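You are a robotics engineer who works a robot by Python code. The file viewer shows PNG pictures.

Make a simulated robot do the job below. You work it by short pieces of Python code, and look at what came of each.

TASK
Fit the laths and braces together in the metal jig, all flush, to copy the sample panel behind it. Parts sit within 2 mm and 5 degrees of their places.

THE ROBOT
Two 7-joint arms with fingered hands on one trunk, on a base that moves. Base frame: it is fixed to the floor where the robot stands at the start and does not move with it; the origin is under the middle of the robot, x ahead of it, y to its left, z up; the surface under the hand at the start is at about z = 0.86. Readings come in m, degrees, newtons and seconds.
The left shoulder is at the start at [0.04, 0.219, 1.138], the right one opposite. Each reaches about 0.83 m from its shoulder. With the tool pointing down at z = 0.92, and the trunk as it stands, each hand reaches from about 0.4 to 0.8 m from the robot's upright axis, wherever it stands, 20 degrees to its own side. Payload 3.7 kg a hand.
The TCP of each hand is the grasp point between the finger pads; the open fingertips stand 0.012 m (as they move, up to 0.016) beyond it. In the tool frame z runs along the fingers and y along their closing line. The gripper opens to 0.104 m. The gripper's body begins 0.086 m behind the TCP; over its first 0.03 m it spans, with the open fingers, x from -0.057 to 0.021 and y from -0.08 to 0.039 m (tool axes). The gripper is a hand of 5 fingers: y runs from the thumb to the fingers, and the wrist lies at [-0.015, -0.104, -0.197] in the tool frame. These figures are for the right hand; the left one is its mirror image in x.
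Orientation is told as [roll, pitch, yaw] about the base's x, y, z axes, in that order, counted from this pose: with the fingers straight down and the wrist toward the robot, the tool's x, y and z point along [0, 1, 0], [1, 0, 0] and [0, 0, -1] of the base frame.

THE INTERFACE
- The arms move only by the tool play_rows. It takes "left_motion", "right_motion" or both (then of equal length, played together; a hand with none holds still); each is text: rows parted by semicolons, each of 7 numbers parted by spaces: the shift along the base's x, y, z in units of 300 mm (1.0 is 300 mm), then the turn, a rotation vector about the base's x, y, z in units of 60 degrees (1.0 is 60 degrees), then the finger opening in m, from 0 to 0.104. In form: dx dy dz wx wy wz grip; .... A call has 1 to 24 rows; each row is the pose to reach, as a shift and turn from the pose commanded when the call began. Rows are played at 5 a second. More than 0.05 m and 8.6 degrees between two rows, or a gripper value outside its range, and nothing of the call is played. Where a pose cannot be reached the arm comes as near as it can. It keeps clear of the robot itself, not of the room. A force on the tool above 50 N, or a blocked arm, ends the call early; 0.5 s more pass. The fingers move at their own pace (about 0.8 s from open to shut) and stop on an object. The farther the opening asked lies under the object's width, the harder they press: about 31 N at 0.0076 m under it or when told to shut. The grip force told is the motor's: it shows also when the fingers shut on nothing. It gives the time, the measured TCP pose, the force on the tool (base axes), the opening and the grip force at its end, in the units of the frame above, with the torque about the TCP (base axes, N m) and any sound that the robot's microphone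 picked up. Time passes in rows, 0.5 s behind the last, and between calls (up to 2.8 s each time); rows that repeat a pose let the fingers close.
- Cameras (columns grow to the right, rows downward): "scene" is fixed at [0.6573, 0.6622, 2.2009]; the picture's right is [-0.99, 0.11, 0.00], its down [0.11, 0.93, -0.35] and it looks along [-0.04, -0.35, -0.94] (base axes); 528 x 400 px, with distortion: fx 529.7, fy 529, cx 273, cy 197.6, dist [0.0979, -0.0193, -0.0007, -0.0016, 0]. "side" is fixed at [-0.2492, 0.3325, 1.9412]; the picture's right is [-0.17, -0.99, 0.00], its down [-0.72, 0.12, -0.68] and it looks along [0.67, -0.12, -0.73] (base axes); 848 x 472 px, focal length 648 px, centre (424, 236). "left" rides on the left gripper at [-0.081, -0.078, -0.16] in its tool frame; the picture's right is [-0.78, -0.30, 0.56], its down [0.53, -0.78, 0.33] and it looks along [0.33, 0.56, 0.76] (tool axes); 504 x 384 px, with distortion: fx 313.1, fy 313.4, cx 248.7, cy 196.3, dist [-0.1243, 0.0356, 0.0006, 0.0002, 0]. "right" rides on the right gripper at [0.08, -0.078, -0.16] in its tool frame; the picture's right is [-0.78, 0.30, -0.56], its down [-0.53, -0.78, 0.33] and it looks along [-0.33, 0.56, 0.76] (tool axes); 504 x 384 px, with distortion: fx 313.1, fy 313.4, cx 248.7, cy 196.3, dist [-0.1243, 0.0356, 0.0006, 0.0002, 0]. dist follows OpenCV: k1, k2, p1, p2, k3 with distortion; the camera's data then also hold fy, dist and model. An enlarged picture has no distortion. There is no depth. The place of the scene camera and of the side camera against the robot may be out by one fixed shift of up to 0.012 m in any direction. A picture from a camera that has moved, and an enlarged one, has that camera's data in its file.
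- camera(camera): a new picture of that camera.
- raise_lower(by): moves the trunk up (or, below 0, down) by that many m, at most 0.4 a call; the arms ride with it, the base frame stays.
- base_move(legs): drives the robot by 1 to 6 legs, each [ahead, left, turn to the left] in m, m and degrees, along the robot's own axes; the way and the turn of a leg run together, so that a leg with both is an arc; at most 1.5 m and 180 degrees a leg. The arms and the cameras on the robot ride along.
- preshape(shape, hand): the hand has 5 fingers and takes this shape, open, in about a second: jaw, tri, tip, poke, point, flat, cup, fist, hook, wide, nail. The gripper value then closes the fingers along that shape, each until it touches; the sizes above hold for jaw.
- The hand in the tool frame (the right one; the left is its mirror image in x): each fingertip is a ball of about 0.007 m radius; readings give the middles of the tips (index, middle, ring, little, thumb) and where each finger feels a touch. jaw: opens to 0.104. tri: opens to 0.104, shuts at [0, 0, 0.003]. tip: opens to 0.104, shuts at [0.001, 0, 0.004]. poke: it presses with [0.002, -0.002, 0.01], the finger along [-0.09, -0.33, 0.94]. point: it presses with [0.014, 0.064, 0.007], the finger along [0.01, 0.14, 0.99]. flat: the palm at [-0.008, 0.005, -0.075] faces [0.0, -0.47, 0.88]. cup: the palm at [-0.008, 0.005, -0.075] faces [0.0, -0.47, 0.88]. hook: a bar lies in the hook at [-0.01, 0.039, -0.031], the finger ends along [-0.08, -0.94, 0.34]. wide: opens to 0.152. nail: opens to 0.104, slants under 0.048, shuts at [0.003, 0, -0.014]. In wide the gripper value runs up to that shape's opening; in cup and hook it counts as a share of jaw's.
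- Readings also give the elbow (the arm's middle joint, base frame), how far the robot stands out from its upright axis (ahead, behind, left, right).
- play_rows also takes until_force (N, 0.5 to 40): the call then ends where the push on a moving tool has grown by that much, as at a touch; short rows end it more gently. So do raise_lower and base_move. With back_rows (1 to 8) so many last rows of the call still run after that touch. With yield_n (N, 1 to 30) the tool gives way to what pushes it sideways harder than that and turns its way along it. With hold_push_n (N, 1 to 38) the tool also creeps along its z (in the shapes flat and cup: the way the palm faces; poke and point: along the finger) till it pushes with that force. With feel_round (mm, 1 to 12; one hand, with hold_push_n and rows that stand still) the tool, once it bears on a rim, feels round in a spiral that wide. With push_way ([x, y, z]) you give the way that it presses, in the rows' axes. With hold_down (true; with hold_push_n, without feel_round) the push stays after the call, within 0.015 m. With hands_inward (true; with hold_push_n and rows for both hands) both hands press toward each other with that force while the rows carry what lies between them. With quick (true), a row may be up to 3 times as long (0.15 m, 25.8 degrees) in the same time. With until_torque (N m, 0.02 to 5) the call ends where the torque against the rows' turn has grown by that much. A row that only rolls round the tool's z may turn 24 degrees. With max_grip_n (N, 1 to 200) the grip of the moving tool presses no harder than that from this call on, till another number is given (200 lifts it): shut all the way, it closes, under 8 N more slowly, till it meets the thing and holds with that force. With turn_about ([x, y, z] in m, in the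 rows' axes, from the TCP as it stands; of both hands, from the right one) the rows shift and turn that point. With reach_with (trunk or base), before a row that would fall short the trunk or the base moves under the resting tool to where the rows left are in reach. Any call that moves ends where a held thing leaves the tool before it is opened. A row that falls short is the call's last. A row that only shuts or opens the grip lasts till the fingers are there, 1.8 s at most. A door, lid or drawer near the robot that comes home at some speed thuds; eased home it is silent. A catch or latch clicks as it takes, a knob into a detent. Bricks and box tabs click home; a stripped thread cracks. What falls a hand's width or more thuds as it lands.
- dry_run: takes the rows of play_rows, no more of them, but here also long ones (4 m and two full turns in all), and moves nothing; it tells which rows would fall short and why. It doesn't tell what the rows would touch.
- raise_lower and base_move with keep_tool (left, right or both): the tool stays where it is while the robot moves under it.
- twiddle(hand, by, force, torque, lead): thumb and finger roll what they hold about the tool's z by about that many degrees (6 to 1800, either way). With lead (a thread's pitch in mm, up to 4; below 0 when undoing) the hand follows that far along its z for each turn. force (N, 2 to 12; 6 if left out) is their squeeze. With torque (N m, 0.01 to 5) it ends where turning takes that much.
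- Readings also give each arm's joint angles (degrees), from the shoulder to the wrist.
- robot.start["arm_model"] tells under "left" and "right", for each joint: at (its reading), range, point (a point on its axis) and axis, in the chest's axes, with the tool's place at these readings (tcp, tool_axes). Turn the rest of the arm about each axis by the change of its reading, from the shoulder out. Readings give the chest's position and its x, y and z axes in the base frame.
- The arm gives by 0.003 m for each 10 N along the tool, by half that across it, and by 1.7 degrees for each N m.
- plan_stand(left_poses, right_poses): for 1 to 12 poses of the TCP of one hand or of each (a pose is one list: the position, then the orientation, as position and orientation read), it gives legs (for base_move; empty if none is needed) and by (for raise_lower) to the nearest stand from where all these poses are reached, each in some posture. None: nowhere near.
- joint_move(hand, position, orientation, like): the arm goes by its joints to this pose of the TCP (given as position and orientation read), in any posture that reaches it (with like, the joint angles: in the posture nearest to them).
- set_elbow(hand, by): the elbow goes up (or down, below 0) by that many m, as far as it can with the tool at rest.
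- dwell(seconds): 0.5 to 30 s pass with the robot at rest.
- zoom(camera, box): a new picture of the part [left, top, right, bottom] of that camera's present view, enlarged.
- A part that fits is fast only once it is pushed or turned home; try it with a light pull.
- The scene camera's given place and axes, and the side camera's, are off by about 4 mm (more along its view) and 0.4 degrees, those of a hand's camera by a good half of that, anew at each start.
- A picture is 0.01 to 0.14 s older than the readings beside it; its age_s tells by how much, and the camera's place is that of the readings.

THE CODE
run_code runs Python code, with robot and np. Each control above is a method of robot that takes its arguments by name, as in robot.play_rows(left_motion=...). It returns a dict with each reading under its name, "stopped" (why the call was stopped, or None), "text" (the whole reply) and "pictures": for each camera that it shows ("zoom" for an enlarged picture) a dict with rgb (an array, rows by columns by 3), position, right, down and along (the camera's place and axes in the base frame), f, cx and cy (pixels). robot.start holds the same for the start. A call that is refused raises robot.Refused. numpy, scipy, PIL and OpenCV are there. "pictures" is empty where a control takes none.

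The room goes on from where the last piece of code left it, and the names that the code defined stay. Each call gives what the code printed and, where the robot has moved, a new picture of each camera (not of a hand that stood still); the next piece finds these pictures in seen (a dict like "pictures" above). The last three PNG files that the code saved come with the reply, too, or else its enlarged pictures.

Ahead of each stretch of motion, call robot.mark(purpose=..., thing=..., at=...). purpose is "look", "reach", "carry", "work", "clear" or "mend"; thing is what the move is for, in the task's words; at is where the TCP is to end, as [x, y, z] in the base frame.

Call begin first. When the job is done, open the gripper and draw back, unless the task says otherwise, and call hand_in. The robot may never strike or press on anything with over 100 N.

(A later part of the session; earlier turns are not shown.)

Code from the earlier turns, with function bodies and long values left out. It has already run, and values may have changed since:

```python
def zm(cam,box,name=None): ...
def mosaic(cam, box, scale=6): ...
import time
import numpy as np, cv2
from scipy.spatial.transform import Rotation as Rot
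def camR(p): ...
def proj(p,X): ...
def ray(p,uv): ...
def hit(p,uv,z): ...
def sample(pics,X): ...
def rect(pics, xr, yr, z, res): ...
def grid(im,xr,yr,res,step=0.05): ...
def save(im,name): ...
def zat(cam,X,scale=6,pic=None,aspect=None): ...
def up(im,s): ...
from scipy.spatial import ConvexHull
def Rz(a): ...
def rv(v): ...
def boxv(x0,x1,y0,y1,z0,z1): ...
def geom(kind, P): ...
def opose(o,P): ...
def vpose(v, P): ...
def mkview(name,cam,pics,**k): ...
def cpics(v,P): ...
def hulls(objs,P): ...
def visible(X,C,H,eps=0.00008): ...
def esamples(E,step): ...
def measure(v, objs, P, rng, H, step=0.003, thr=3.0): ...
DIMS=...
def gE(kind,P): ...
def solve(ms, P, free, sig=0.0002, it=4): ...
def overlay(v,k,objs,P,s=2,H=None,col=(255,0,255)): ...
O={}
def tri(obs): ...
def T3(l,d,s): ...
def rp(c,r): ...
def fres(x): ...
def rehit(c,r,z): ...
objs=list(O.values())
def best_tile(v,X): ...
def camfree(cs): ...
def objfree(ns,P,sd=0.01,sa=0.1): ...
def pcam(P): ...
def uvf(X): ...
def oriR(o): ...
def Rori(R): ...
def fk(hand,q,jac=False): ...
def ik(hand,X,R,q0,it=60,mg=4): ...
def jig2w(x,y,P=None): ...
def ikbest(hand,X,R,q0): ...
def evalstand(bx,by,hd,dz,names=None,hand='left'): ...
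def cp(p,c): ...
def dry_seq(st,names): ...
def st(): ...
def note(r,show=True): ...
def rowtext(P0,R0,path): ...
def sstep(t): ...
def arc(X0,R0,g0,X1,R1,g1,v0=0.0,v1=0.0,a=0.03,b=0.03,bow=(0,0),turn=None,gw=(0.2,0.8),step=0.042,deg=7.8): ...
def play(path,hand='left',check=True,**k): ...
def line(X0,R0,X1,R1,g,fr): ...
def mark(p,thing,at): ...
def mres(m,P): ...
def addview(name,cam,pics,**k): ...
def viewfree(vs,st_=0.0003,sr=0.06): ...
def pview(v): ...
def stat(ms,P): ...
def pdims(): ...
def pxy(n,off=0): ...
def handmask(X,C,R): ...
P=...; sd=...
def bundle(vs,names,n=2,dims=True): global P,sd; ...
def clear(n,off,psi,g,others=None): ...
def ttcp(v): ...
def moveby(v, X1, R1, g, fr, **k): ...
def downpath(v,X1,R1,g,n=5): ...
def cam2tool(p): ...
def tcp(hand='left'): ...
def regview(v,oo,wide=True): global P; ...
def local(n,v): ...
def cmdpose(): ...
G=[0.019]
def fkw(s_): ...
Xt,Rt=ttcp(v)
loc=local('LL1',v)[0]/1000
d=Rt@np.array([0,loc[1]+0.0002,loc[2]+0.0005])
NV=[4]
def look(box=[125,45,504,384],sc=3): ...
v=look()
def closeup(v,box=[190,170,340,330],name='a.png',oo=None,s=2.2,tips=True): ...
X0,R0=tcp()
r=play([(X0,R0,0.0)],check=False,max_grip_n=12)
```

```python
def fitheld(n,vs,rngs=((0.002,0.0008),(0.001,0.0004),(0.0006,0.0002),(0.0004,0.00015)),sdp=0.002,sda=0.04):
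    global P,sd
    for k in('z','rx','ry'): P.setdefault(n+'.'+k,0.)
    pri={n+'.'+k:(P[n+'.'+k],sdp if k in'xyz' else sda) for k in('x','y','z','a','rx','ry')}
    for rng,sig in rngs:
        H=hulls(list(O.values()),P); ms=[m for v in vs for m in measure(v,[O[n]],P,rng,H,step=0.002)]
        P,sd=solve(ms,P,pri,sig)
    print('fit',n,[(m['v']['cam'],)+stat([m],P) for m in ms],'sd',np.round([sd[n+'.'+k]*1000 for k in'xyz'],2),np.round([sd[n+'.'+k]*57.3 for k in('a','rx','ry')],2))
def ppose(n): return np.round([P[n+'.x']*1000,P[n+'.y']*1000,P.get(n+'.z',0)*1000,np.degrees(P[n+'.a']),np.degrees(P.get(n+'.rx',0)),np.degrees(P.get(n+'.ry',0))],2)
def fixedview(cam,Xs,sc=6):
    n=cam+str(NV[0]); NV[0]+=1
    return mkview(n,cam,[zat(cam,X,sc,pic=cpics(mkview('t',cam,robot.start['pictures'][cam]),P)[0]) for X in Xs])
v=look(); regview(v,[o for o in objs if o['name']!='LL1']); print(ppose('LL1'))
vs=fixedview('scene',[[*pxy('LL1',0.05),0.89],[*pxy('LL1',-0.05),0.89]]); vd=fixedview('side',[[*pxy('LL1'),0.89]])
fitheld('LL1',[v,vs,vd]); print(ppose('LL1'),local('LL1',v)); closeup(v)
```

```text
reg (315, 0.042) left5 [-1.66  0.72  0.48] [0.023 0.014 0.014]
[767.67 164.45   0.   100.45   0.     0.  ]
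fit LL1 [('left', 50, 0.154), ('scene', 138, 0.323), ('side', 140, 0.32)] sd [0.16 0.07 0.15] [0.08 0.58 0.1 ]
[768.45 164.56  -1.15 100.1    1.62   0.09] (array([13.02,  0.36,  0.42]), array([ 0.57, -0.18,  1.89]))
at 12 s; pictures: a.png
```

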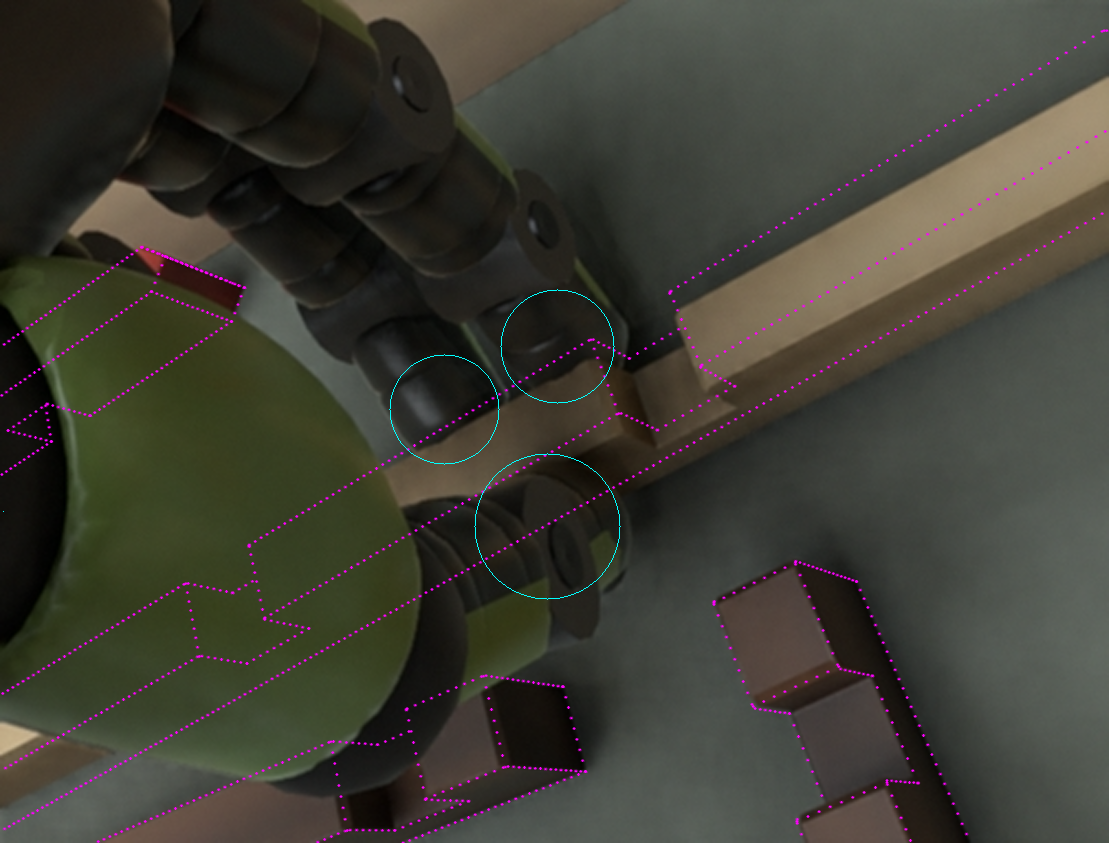

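```python
lib6='''
_hc={}
def hulls(objs,P):
    H=[]
    for o in objs:
        key=(o['kind'],)+tuple(round(P[k],5) for k in DIMS[o['kind']])
        if key not in _hc:
            _hc[key]=[(np.unique(np.round(ConvexHull(s).equations,7),axis=0),s.mean(0),np.linalg.norm(s-s.mean(0),axis=1).max()) for s in geom(o['kind'],P)[1]]
        R,t=opose(o,P)
        for eq,m,r in _hc[key]:
            n=eq[:,:3]@R.T; H.append((np.column_stack([n,eq[:,3]-n@t]),R@m+t,r))
    return H
def scorer(n,vs,blur=0.0004):
    o=O[n]; E=gE(o['kind'],P); ei,tt=esamples(E,0.004 if o['kind'][0]=='l' else 0.002); Ro,to=opose(o,P); H=hulls(list(O.values()),P)
    L=E[ei,0]*(1-tt[:,None])+E[ei,1]*tt[:,None]; TL=E[ei,1]-E[ei,0]; TL/=np.linalg.norm(TL,axis=1,keepdims=True); X=L@Ro.T+to; items=[]
    for v in vs:
        pics=cpics(v,P); R,C=vpose(v,P); ok=visible(X,C,H)&((X-C)@R[2]>0.03)
        if 'mask' in v: ok&=~v['mask'](X,C,R)
        marg=[]
        for p in pics:
            uv=proj(p,X); Hh,W=p['rgb'].shape[:2]; marg.append(np.minimum(np.minimum(uv[:,0],W-1-uv[:,0]),np.minimum(uv[:,1],Hh-1-uv[:,1])))
        marg=np.array(marg); bi=marg.argmax(0); ok&=marg.max(0)>6
        for k,p in enumerate(pics):
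            idx=np.where(ok&(bi==k))[0]
            if len(idx)<2: continue
            ppm=p['f']/np.mean((X[idx]-C)@R[2]); s=max(1.0,blur*ppm)
            im=cv2.GaussianBlur(np.sqrt(p['rgb'].astype(np.float32)*255),(0,0),s)
            gx=cv2.Sobel(im,cv2.CV_32F,1,0)/8*s*2.5; gy=cv2.Sobel(im,cv2.CV_32F,0,1)/8*s*2.5
            uv=proj(p,X[idx]); tv=proj(p,X[idx]+TL[idx]@Ro.T*1e-4)-uv; tv/=np.linalg.norm(tv,axis=1,keepdims=True)
            items.append((p,L[idx],gx,gy,tv))
    def f(Rs,ts):
        tot=0
        for p,Lk,gx,gy,tv in items:
            uv=proj(p,np.einsum('nij,kj->nki',Rs,Lk)+ts[:,None,:]).astype(np.float32)
            a=cv2.remap(gx,uv[...,0],uv[...,1],cv2.INTER_LINEAR); b=cv2.remap(gy,uv[...,0],uv[...,1],cv2.INTER_LINEAR)
            gn=np.linalg.norm(-a*tv[None,:,1,None]+b*tv[None,:,0,None],axis=2); gt=np.linalg.norm(a*tv[None,:,0,None]+b*tv[None,:,1,None],axis=2)
            g=np.maximum(gn-1.5*gt,0); tot=tot+(g/(g+15)).sum(1)
        return tot
    return f
def coarse(n,vs,piv=None,sdv=(0.001,0.0012,0.001,3,4,1.5),N=5000,seed=0):
    # random search: shifts along, across, up; yaw, roll, pitch (deg) about the point piv (part frame)
    rg=np.random.default_rng(seed); o=O[n]; R0,t0=opose(o,P); piv=np.array(piv if piv is not None else [0,0,P['h']-0.004]); sdv=np.array(sdv,float)
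    def poses(D):
        Rs=R0@Rot.from_euler('ZXY',D[:,3:],degrees=True).as_matrix(); return Rs,t0+R0@piv+D[:,:3]@R0.T-Rs@piv
    D=rg.normal(size=(N,6))*sdv
    for it,bl in enumerate([0.0008,0.0008,0.0005,0.0005,0.0003,0.0003]):
        if it%2==0: f=scorer(n,vs,bl)
        s=f(*poses(D)); i=np.argsort(-s); top=D[i[:[60,40,30,20,10,5][it]]]
        if it<5: D=np.vstack([top,top[rg.integers(len(top),size=N//3)]+rg.normal(size=(N//3,6))*sdv*[0.3,0.18,0.12,0.07,0.04][it]])
    Rs,ts=poses(top[:1]); setpose(n,Rs[0],ts[0]); return top[0]
def setpose(n,R,t):
    a=np.arctan2(R[1,0],R[0,0])
    for _ in range(4):
        w=Rot.from_matrix(Rz(a).T@R).as_rotvec(); a+=w[2]
    w=Rot.from_matrix(Rz(a).T@R).as_rotvec()
    P[n+'.a'],P[n+'.rx'],P[n+'.ry']=a,w[0],w[1]; P[n+'.x'],P[n+'.y']=t[0],t[1]
    P[n+'.z']=t[2]-P['z0']-(P['jt'] if O[n].get('injig') else 0)
'''
open('lib6.py','w').write(lib6); exec(lib6)
setpose('LL1',Rz(np.radians(100.45)),np.array([0.76767,0.16445,P['z0']]))
t=time.time(); print(coarse('LL1',[v,vs,vd],piv=[-0.013,0,0.013]),time.time()-t)
FINE=((0.0007,0.0003),(0.0005,0.0002),(0.0004,0.00015))
fitheld('LL1',[v,vs,vd],FINE); print(ppose('LL1'),local('LL1',v)); closeup(v,[140,140,440,370])
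```

```text
[ 0.0004  0.0011  0.0003 -2.5475 -0.491  -0.2711] 5.274566650390625
fit LL1 [('left', 187, 0.052), ('scene', 248, 0.084), ('side', 301, 0.07)] sd [0.07 0.04 0.06] [0.02 0.23 0.04]
[767.05 164.88   0.45  97.85  -0.01  -0.19] (array([13.51, -1.46, -1.2 ]), array([ 2.82, -0.45,  0.25]))
at 12 s; pictures: a.png
```

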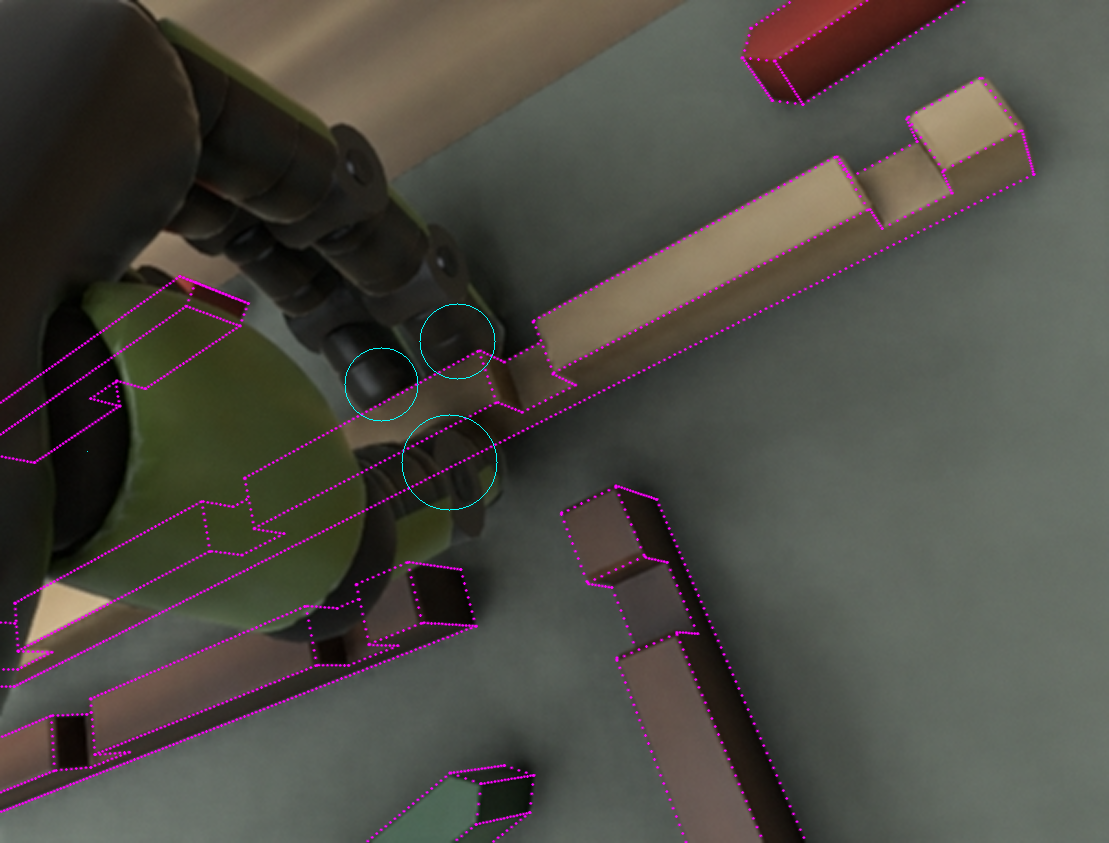

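```python
lib7='''
CMD=[None,None]; ERR=[]
def go(path,check=True,**k):
    P0,R0=CMD
    if check:
        t=robot.dry_run(left_motion=rowtext(P0,R0,path[:24]))['text']
        if not t.startswith('every row'): raise RuntimeError(t)
    while path:
        part,path=path[:24],path[24:]
        r=note(robot.play_rows(left_motion=rowtext(P0,R0,part),**k))
        P0,R0=np.array(part[-1][0]),part[-1][1]; CMD[0],CMD[1]=P0,R0; G[0]=part[-1][2]
        if r['stopped']: print(r['text'][:600]); break
    return r
def resync():
    c=cmdpose().mean(0); print('resync',(c-CMD[0])*1000); CMD[0]=c
def err(v):
    X,R=ttcp(v); e=(X-CMD[0])*1000; w=np.degrees(Rot.from_matrix(R@CMD[1].T).as_rotvec())
    ERR.append((v['name'],X,e,w,st()['left_joint angles'])); print('true-cmd mm',np.round(e,2),'deg',np.round(w,2))
def inhand(n,v):
    X,R=ttcp(v); Rp,tp=opose(O[n],P); return R.T@Rp,R.T@(tp-X)
def slot(xj,yj,ang,dz=0.0):
    return Rz(P['jig.a']+np.radians(ang)),np.array([*jig2w(xj,yj),P['z0']+P['jt']+dz])
def handfor(target,ih):
    R=target[0]@ih[0].T; return target[1]-R@ih[1],R
def carrypose(n,v,ih):
    X,R=ttcp(v); setpose(n,R@ih[0],X+R@ih[1])
def offs(n,target):
    Rp,tp=opose(O[n],P); Rt,tt=target; L=(P['L'] if O[n]['kind'][0]=='l' else P['bL'])/2
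    e=[Rt.T@(tp+Rp@[s*L,0,0]-tt)-[s*L,0,0] for s in(-1,1)]
    w=np.degrees(Rot.from_matrix(Rt.T@Rp).as_rotvec())
    print(n,'ends (along,across,up) mm',np.round(e[0]*1000,2),np.round(e[1]*1000,2),'roll,pitch,yaw',np.round(w,2)); return e,w
def regview(v,oo,wide=True):
    global P
    H=hulls(list(O.values()),P)
    for rng,sig in([(0.0025,0.001),(0.0015,0.0006)] if wide else [])+[(0.001,0.0004),(0.0006,0.0002),(0.0004,0.00015)]:
        ms=measure(v,oo,P,rng,H); P,sd=solve(ms,P,viewfree([v],0.001,0.12),sig)
    v['ms']=ms; print('reg',stat(ms,P),end=' '); pview(v)
'''
open('lib7.py','w').write(lib7); exec(lib7)
CMD[0]=cmdpose().mean(0); CMD[1]=ttcp(v)[1]; print(CMD[0],Rori(CMD[1])); err(v)
IH=inhand('LL1',v); TG=slot(0.5*P['p'],0,90)
X1,R1=handfor((TG[0],TG[1]+[0,0,0.012]),IH); print(X1,Rori(R1))
path=arc(*CMD,0,X1,R1,0,v0=0.022,a=0.025,b=0.03,v1=0.004); path.append(path[-1]); print(len(path))
mark('carry','light lath to the far inner place in the jig',X1-[0,0,0.012])
r=go(path)
```

```text
[0.7709 0.15   0.8906] [-0.2758 -0.2639 10.666 ]
true-cmd mm [ 0.08  1.79 -0.5 ] deg [0. 0. 0.]
[0.5684 0.2738 0.9138] [-0.4653 -0.2479  9.4115]
11
t 14.4 stop None pos [0.568, 0.2737, 0.9147] [-0.5, 0.0, 9.8] F [-0.6, -0.4, -0.3] w 0.0055 grip 11.7 q [41.7, 111.2, -59.6, 117.1, 68.2, -40.1, 49.7] chest [0.1005, -0.1546, 1.1342]
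   | left_touch: [[-0.0079, 0.0042, 0.0036], [0.0095, 0.004, 0.0029], -, -, [-0.0001, -0.0069, 0.0021]]
at 14 s; pictures: scene, left, side
```

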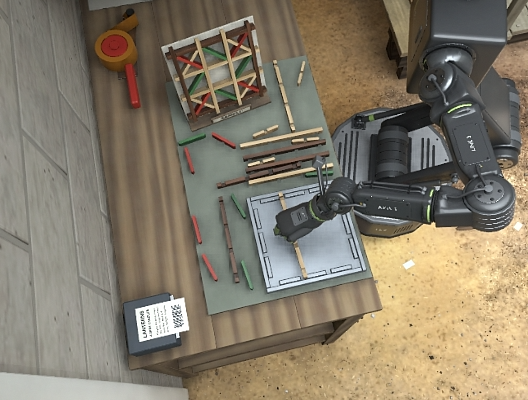

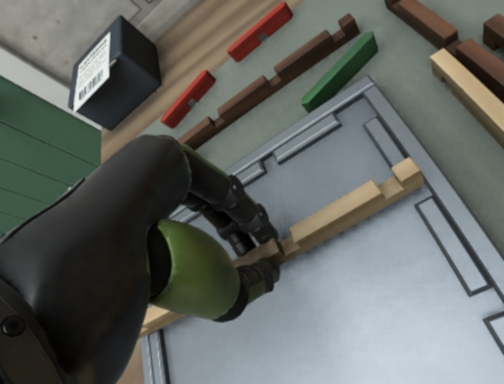

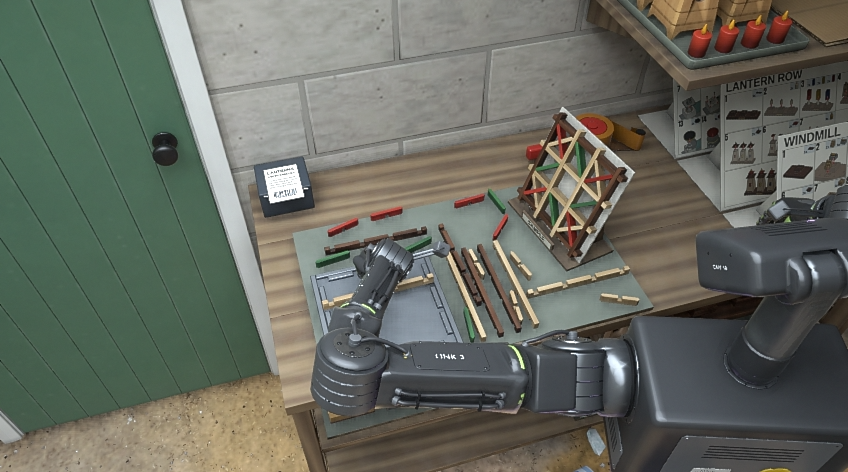

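```python
def survey(n,IH,wide=True,box=[100,20,504,384],co=True,sdv=(0.0006,0.0006,0.0006,0.8,2,0.8)):
    v=look(box); O[n]['injig']=True; carrypose(n,v,IH)
    regview(v,[o for o in objs if o['name']!=n],wide); err(v); carrypose(n,v,IH); p0=ppose(n)
    if O[n]['kind'][0]=='l': Xs=[[*pxy(n,0.06),0.895],[*pxy(n,-0.06),0.895]]
    else: Xs=[[*pxy(n),0.895]]
    vs=fixedview('scene',Xs); vd=fixedview('side',Xs if len(Xs)>1 and abs(np.cos(P[n+'.a']))>0.7 else [[*pxy(n),0.895]])
    if co: coarse(n,[v,vs,vd],piv=(-IH[0].T@IH[1]),sdv=sdv,N=2400)
    fitheld(n,[v,vs,vd],FINE); print('pred',p0,'fit',ppose(n),'in hand',local(n,v))
    return v,vs,vd
def show3(vv,n,s=1.25):
    v,vs,vd=vv; H=hulls(objs,P); ims=[overlay(vs,k,objs,P,s,H) for k in range(len(vs['pics']))]
    save(np.hstack([im[:min(i.shape[0] for i in ims)] for im in ims]) if len(ims)>1 else overlay(vs,0,objs,P,2,H),'b.png')
    save(overlay(vd,0,objs,P,1.4,H),'c.png')
vv=survey('LL1',IH); v=vv[0]; offs('LL1',TG); closeup(v,[250,100,490,280]); show3(vv,'LL1')
```

```text
reg (994, 0.057) left8 [-1.41  1.02  0.35] [-0.073  0.05  -0.029]
true-cmd mm [0.11 1.04 1.15] deg [-0.08  0.15  0.31]
fit LL1 [('left', 180, 0.069), ('scene', 204, 0.103), ('side', 281, 0.075)] sd [0.06 0.04 0.06] [0.02 0.22 0.04]
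pred [564.76 287.87  13.14  96.9    0.16   0.06] fit [564.18 287.93  13.09  99.05   3.9   -1.22] in hand (array([13.26, -0.89, -1.11]), array([ 0.71, -1.74,  3.97]))
LL1 ends (along,across,up) mm [ 1.25 -4.42 10.62] [ 0.99  5.34 15.57] roll,pitch,yaw [ 3.93 -1.14  2.45]
at 14 s; pictures: a.png, b.png, c.png
```

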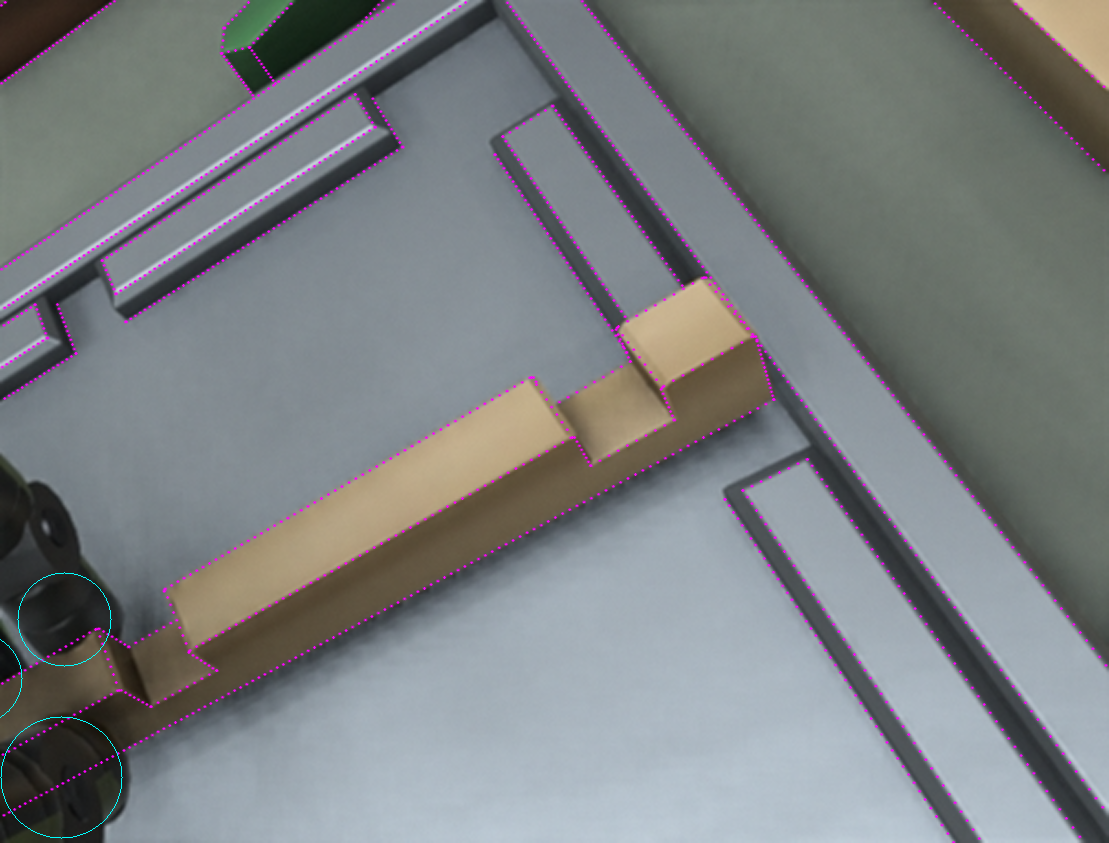

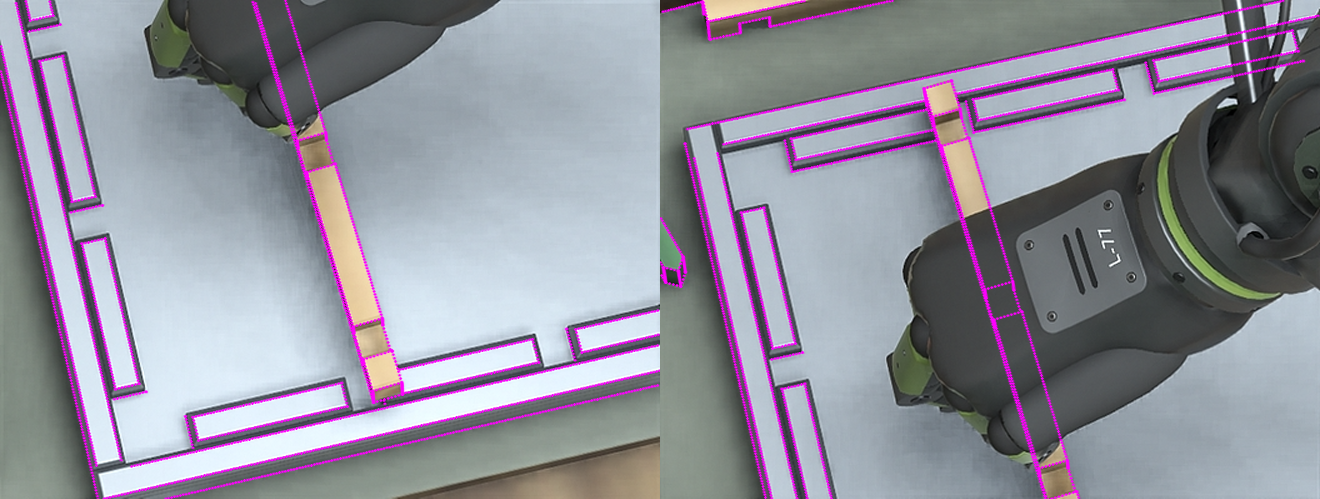

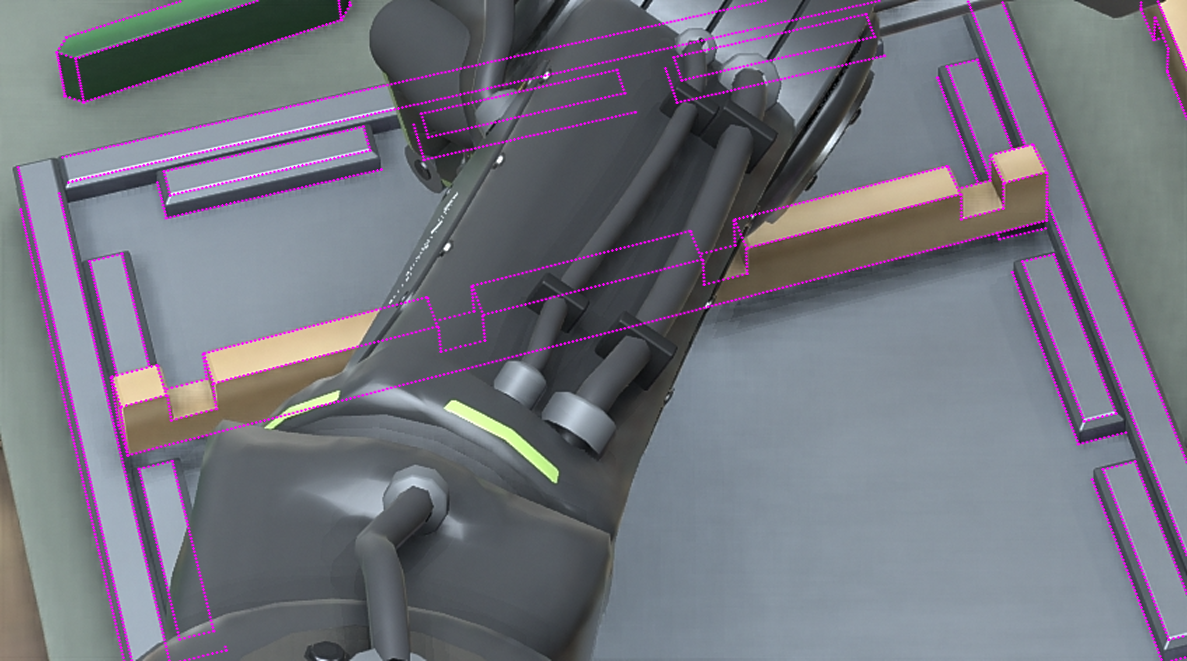

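```python
def corr(n,v,TG,dz):
    # command that takes the held part to TG + dz, as a change from the present command
    IH=inhand(n,v); Xh,Rh=handfor((TG[0],TG[1]+[0,0,dz]),IH); Xt,Rt=ttcp(v)
    return CMD[0]+(Xh-Xt),Rh@Rt.T@CMD[1],IH
def two(X1,R1,g,fxy,fz):
    X0,R0=CMD; d=X1-X0; w=Rot.from_matrix(R1@R0.T).as_rotvec()
    return [(X0+d*[a,a,b],rv(w*a)@R0,g) for a,b in zip(fxy,fz)]
X1,R1,IH=corr('LL1',v,TG,0.0075); print((X1-CMD[0])*1000,Rori(R1))
r=go(two(X1,R1,0,[0.4,0.85,1,1],[0.15,0.55,1,1]))
```

```text
[-1.1416 -1.0105 -5.1918] [-1.7173 -4.1417  7.0055]
t 16.1 stop None pos [0.5665, 0.2726, 0.9101] [-1.5, -3.8, 7.1] F [-0.8, 0.1, -0.6] w 0.0055 grip 12.1 q [42.9, 112.7, -64.4, 118.2, 63.2, -32.3, 51.7] chest [0.1002, -0.1546, 1.1342]
   | left_touch: [[-0.0081, 0.004, 0.0041], [0.0097, 0.0055, 0.0034], -, -, [0.0001, -0.0056, 0.003]]
at 16 s; pictures: scene, left, side
```

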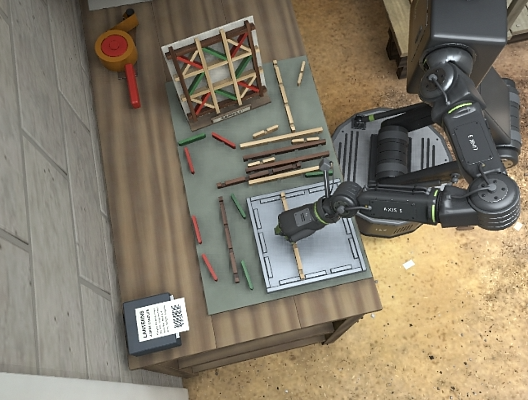

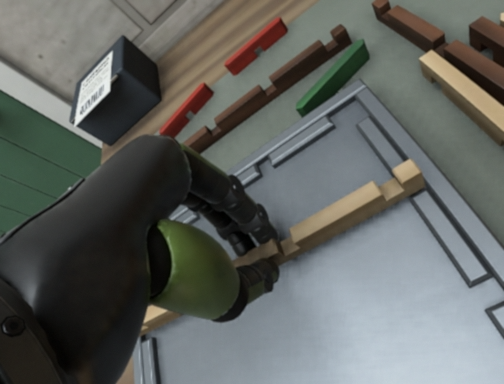

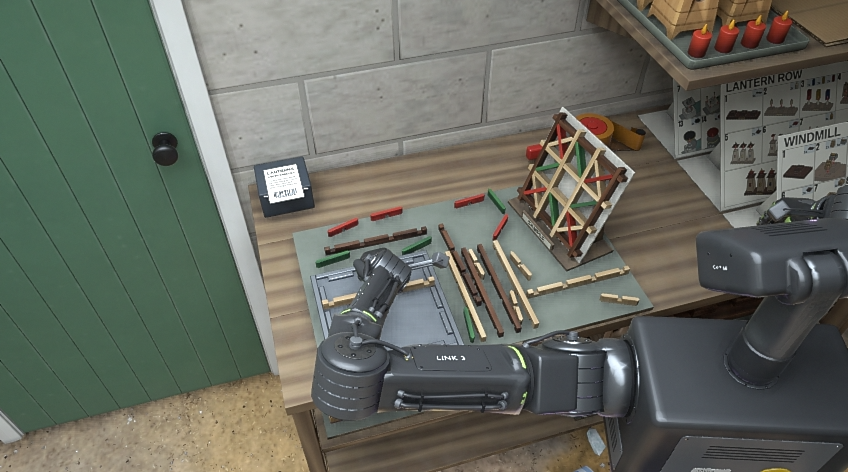

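```python
vv=survey('LL1',IH); v=vv[0]; offs('LL1',TG); closeup(v,[250,100,490,280])
```

```text
reg (1012, 0.057) left11 [-0.99  1.42  1.39] [-0.036  0.007 -0.088]
true-cmd mm [1.06 1.33 0.96] deg [0.07 0.26 0.08]
fit LL1 [('left', 176, 0.059), ('scene', 210, 0.07), ('side', 276, 0.063)] sd [0.05 0.04 0.06] [0.02 0.19 0.04]
pred [565.74 287.22   7.36  96.38   0.09  -0.18] fit [565.66 287.65   7.49  95.76   0.21  -0.2 ] in hand (array([13.69, -0.87, -1.25]), array([ 1.34, -1.73,  4.09]))
LL1 ends (along,across,up) mm [0.68 0.72 7.08] [ 0.66 -2.66  7.89] roll,pitch,yaw [ 0.21 -0.2  -0.84]
at 16 s; pictures: a.png
```

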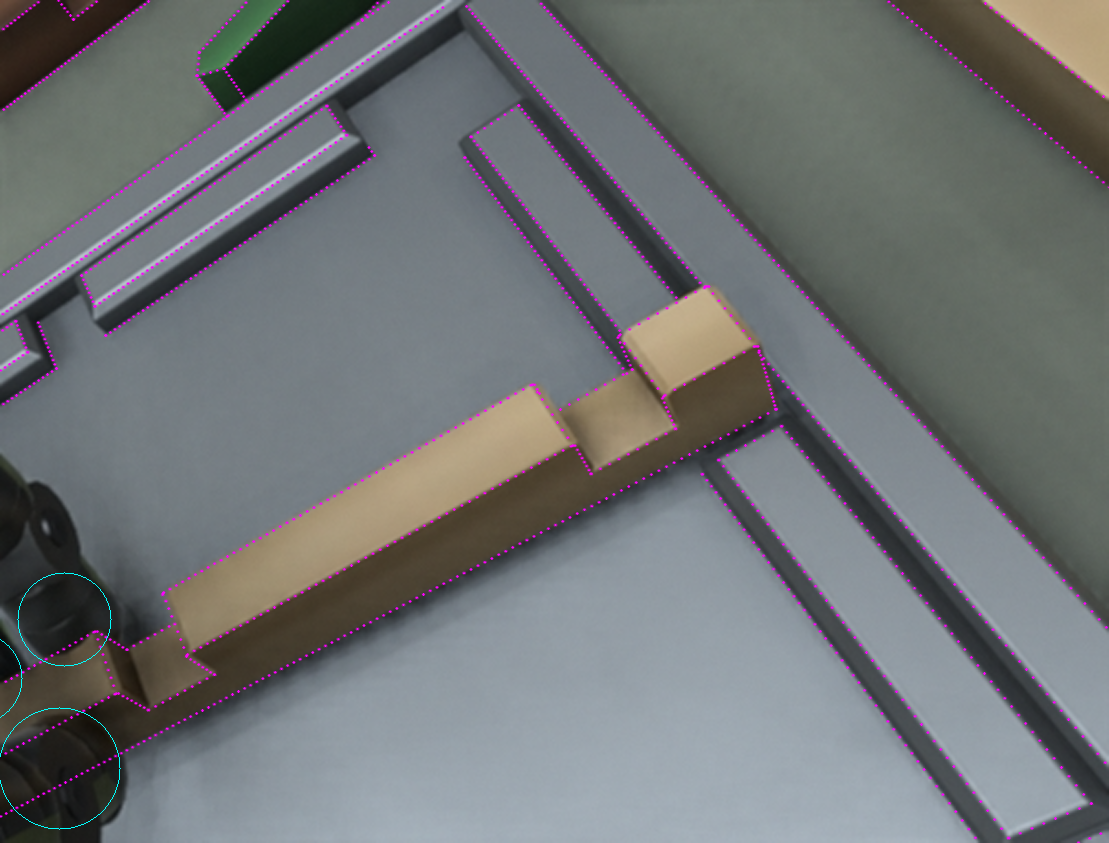

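```python
X1,R1,IH=corr('LL1',v,TG,0.0); print((X1-CMD[0])*1000,Rori(R1))
r=go(two(X1,R1,0,[0.8,1,1,1,1,1],[0.0,0.1,0.4,0.75,1,1]),until_force=5)
```

```text
[-0.7567 -0.684  -7.4334] [-1.9231 -4.3446  7.8569]
t 17.8 stop stopped in row 6 (left hand): the force on the tool changed by as much as was asked; the commanded pose now lies on the row's line, as far along as the tool got pos [0.5666, 0.2724, 0.9052] [-1.7, -4.3, 8.0] F [0.1, 0.2, 1.2] w 0.0056 grip 12.0 q [43.7, 112.5, -66.0, 119.0, 59.5, -32.4, 55.7] chest [0.0995, -0.154, 1.1336]
   | left_touch: [[-0.0083, 0.0038, 0.0034], [0.0101, 0.004, 0.003], -, -, [-0.0001, -0.0059, 0.0033]]
time_s: 17.8
left_position: [0.5666, 0.2724, 0.9052]
left_orientation: [-1.7, -4.3, 8.0]
left_wrist_force: [0.1, 0.2, 1.2]
left_ft_torque: [0.0, 0.0, 0.0]
left_width: 0.0056
left_finger_force: 12.0
left_shape: tri
left_fingertips: [[-0.0085, 0.008, 0.0034], [0.009, 0.0093, 0.0048], [0.0253, -0.0042, -0.0652], [0.0368, -0.0059, -0.0699], [-0.0004, -0.0107, 0.0022]]
left_touch: [[-0.0083, 0.0038, 0.0034], [0.0101, 0.004, 0.003], -, -, [-0.0001, -0.0059, 0.0033]]
left_joint angles: [43.7, 112.5, -66.0, 119.0, 59.5, -32.4, 55.7]
left_elbow: [0.1911, 0.3562, 1.2179]
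right_position: [0.4189, -0.4273
at 18 s; pictures: scene, left, side
```

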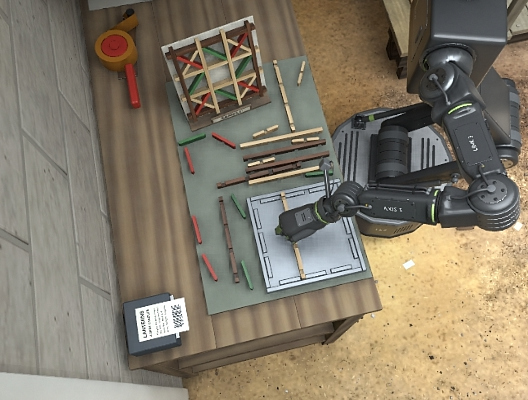

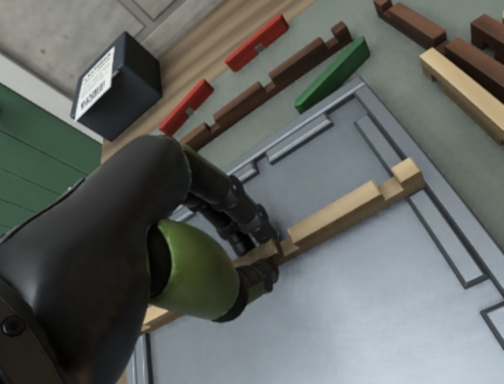

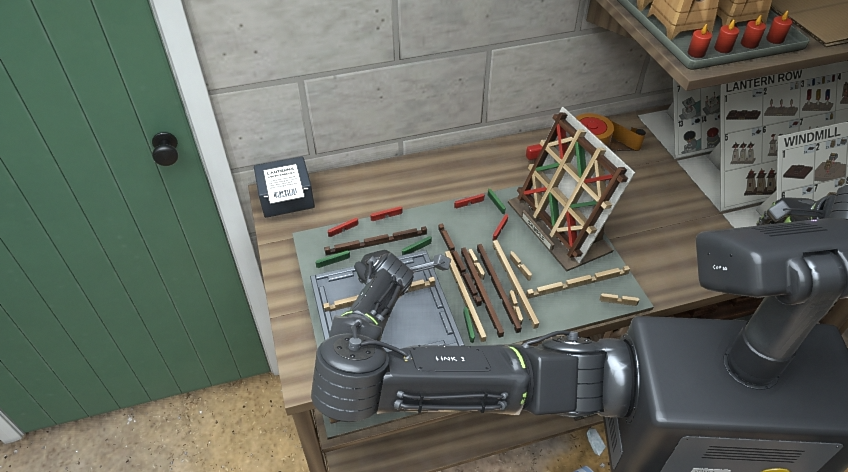

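```python
vv=survey('LL1',IH); v=vv[0]; offs('LL1',TG); closeup(v,[250,100,490,280])
```

```text
reg (1009, 0.058) left14 [-1.19  1.34  0.74] [-0.083  0.119  0.007]
true-cmd mm [0.46 0.51 3.96] deg [ 0.09 -0.03  0.25]
fit LL1 [('left', 171, 0.023), ('scene', 206, 0.056), ('side', 256, 0.07)] sd [0.05 0.05 0.06] [0.02 0.2  0.04]
pred [564.21 286.05   2.99  96.77  -0.29   0.01] fit [564.25 285.93   2.74  96.37  -0.03   1.57] in hand (array([14.04, -0.78, -0.99]), array([ 1.61, -0.14,  4.41]))
LL1 ends (along,across,up) mm [-0.83  1.08  5.91] [-0.92  0.17 -0.43] roll,pitch,yaw [-0.02  1.57 -0.23]
at 18 s; pictures: a.png
```

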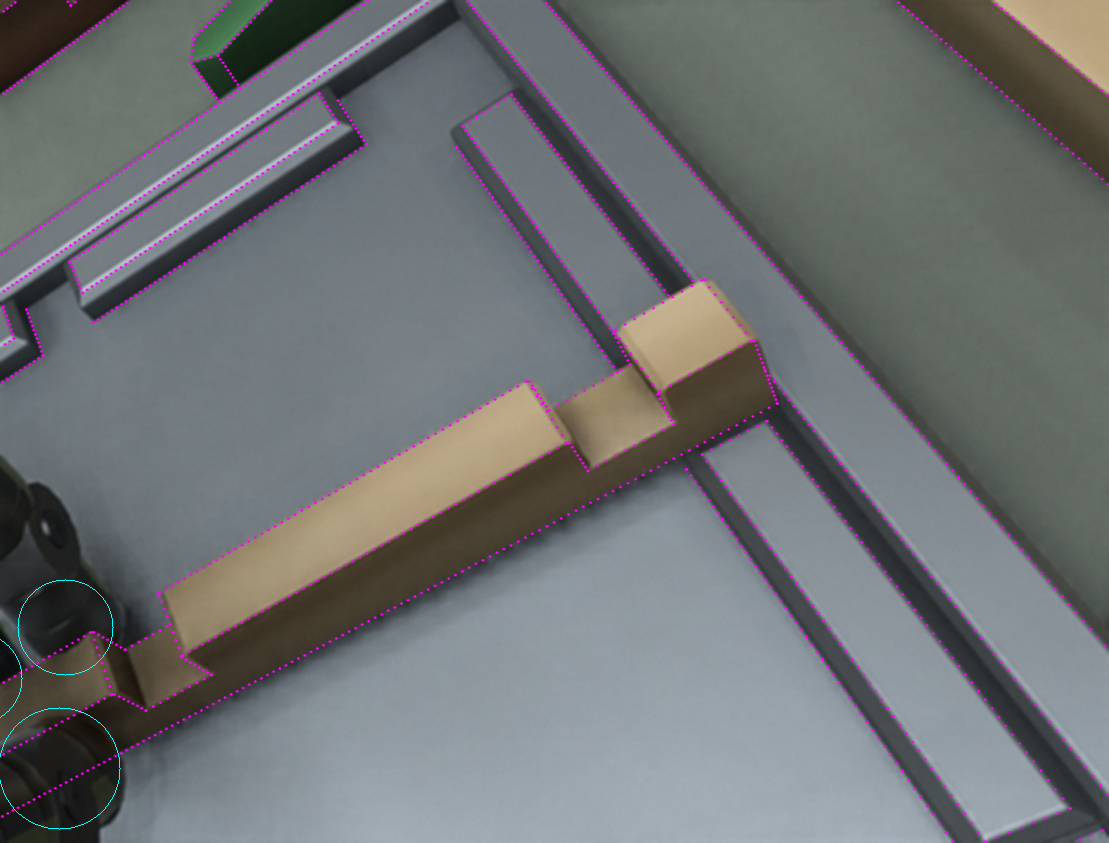

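```python
resync()
def corr2(n,v,TG,dz,tilt=False):
    # xy and yaw only (keep tilt), height of the middle to dz
    Rp,tp=opose(O[n],P); Xt,Rt=ttcp(v); da=np.arctan2(*(TG[0].T@Rp)[1::-1,0]); D=Rz(-da)
    Xh=TG[1]+[0,0,dz]+D@(Xt-tp); return CMD[0]+(Xh-Xt),D@CMD[1],inhand(n,v)
X1,R1,IH=corr2('LL1',v,TG,-0.0008); print((X1-CMD[0])*1000,Rori(R1))
r=go(two(X1,R1,0,[0.7,1,1,1,1,1],[0.0,0.0,0.3,0.7,1,1]),until_force=6)
```

```text
resync [ 0.1895 -0.1842  3.1925]
[ 0.5736  0.9549 -3.5376] [-1.9231 -4.3446  8.0829]
t 19.2 stop None pos [0.5676, 0.2721, 0.9048] [-1.7, -4.5, 8.3] F [-1.2, 0.6, 3.9] w 0.0048 grip 12.3 q [43.6, 112.3, -66.0, 118.6, 59.5, -32.1, 55.5] chest [0.0992, -0.1543, 1.1337]
   | left_touch: [[-0.0107, 0.0027, 0.0042], [0.009, 0.0036, 0.0031], -, -, [0.0005, -0.0064, 0.0029]]
at 19 s; pictures: scene, side
```

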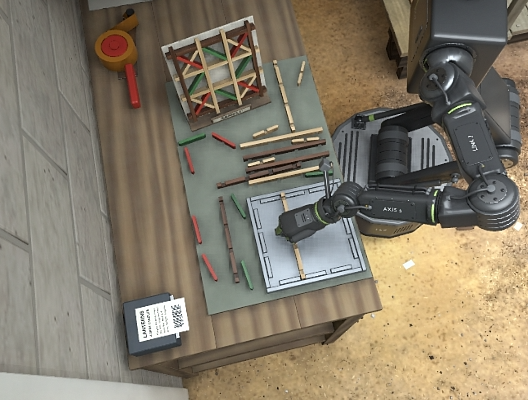

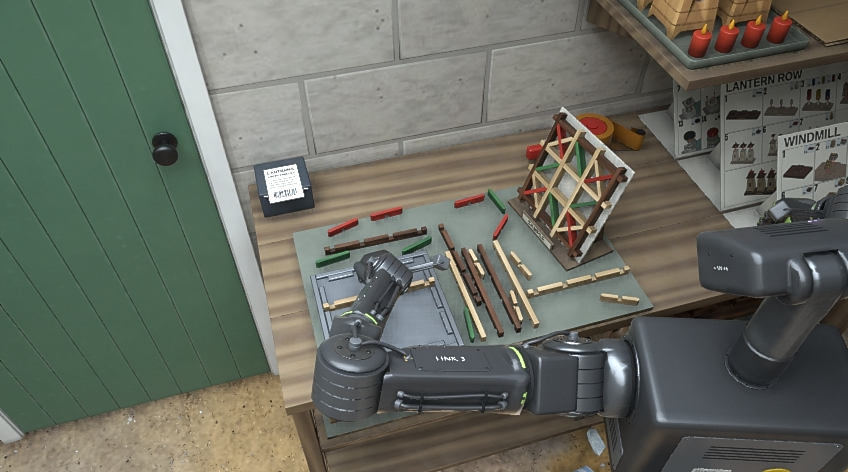

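```python
vv=survey('LL1',IH); v=vv[0]; offs('LL1',TG); closeup(v,[370,135,460,205],tips=False); show3(vv,'LL1')
```

```text
reg (991, 0.058) left17 [-0.56  1.12  0.5 ] [-0.058  0.054 -0.043]
true-cmd mm [0.51 1.13 3.77] deg [ 0.12 -0.09  0.05]
fit LL1 [('left', 175, 0.03), ('scene', 210, 0.06), ('side', 256, 0.062)] sd [0.05 0.04 0.06] [0.02 0.2  0.04]
pred [565.07 287.33   2.2   96.39  -0.09   1.54] fit [564.54 286.64   2.46  96.39  -0.29   1.41] in hand (array([13.38, -1.44, -1.28]), array([ 1.62, -0.27,  4.21]))
LL1 ends (along,across,up) mm [-0.17  0.67  5.31] [-0.24 -0.16 -0.4 ] roll,pitch,yaw [-0.28  1.41 -0.2 ]
at 19 s; pictures: a.png, b.png, c.png
```

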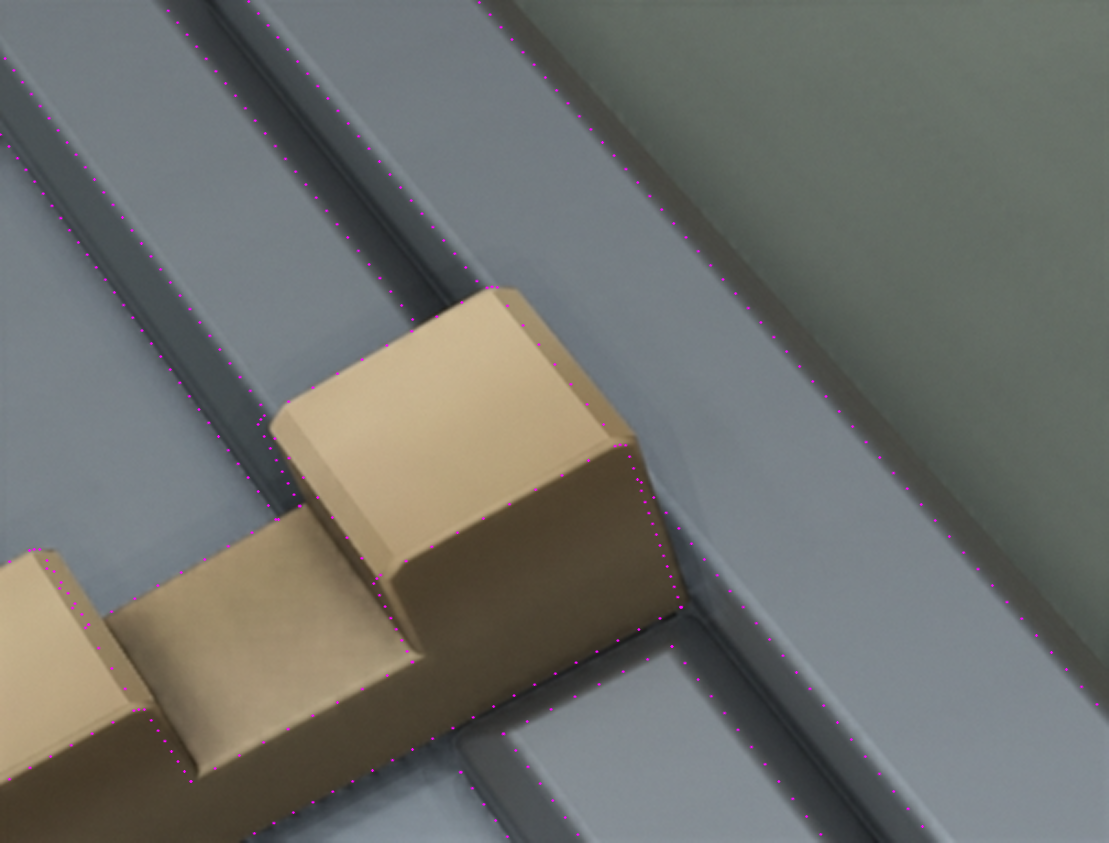

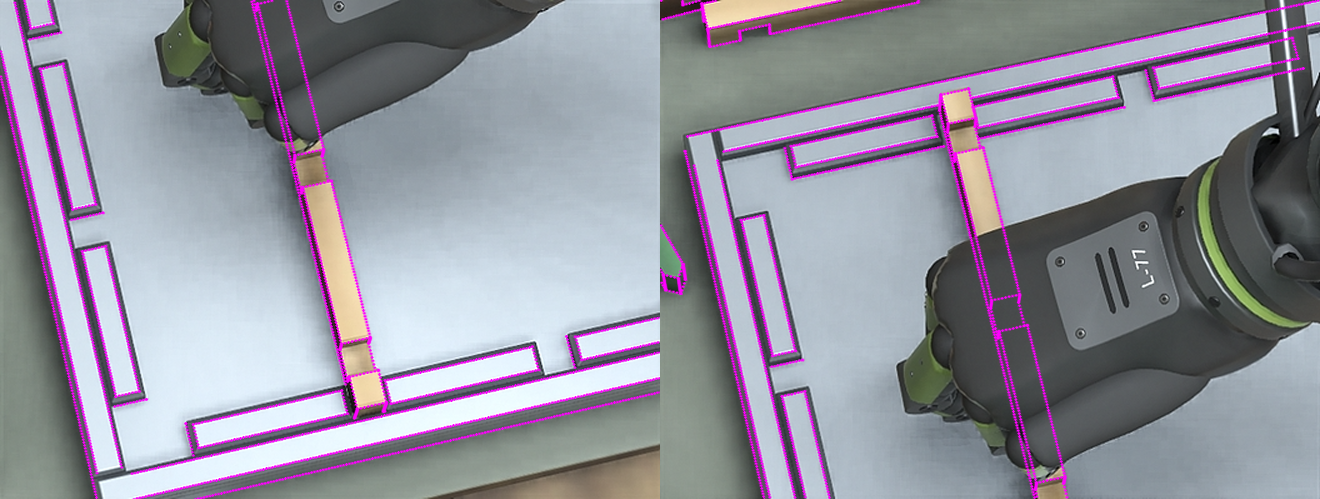

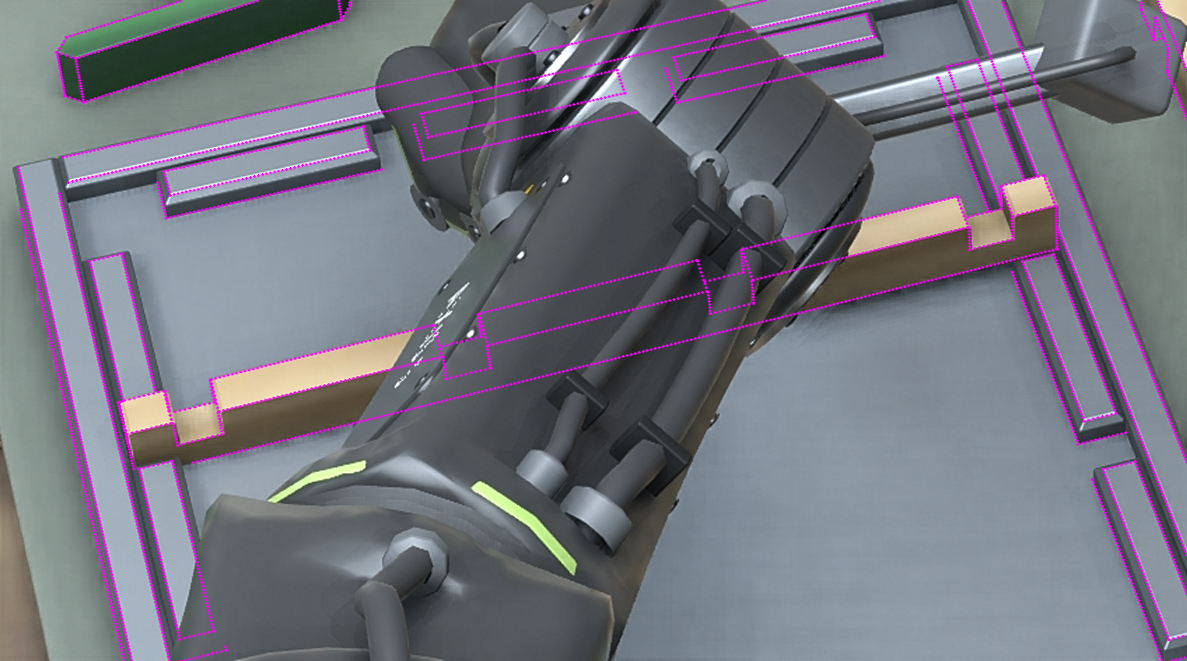

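```python
ax=TG[0][:,0]; ay=TG[0][:,1]; X0,R0=CMD; R1=Rz(np.radians(0.25))@R0; ez=np.array([0,0,1.])
path=[(X0+ax*0.001-ay*0.0002+ez*0.0006,R1,0),(X0+ax*0.0019-ay*0.0003+ez*0.0006,R1,0),(X0+ax*0.0019-ay*0.0003,R1,0),(X0+ax*0.0015-ay*0.0003-ez*0.001,R1,0),(X0+ax*0.0012-ay*0.0003-ez*0.0015,R1,0),(X0+ax*0.0012-ay*0.0003-ez*0.0015,R1,0)]
mark('work','press the light lath into its pockets',path[-1][0])
r=go(path,until_force=9)
```

```text
t 20.6 stop None pos [0.567, 0.2726, 0.9016] [-1.7, -4.5, 8.6] F [0.6, -0.3, 3.6] w 0.0046 grip 11.9 q [43.8, 112.1, -66.7, 118.6, 58.1, -32.1, 56.9] chest [0.0995, -0.1544, 1.1337]
   | left_touch: [[-0.0101, 0.0033, 0.0035], [0.0088, 0.0041, 0.0032], -, -, [-0.0005, -0.0059, 0.0026]]
at 21 s; pictures: scene, left, side
```

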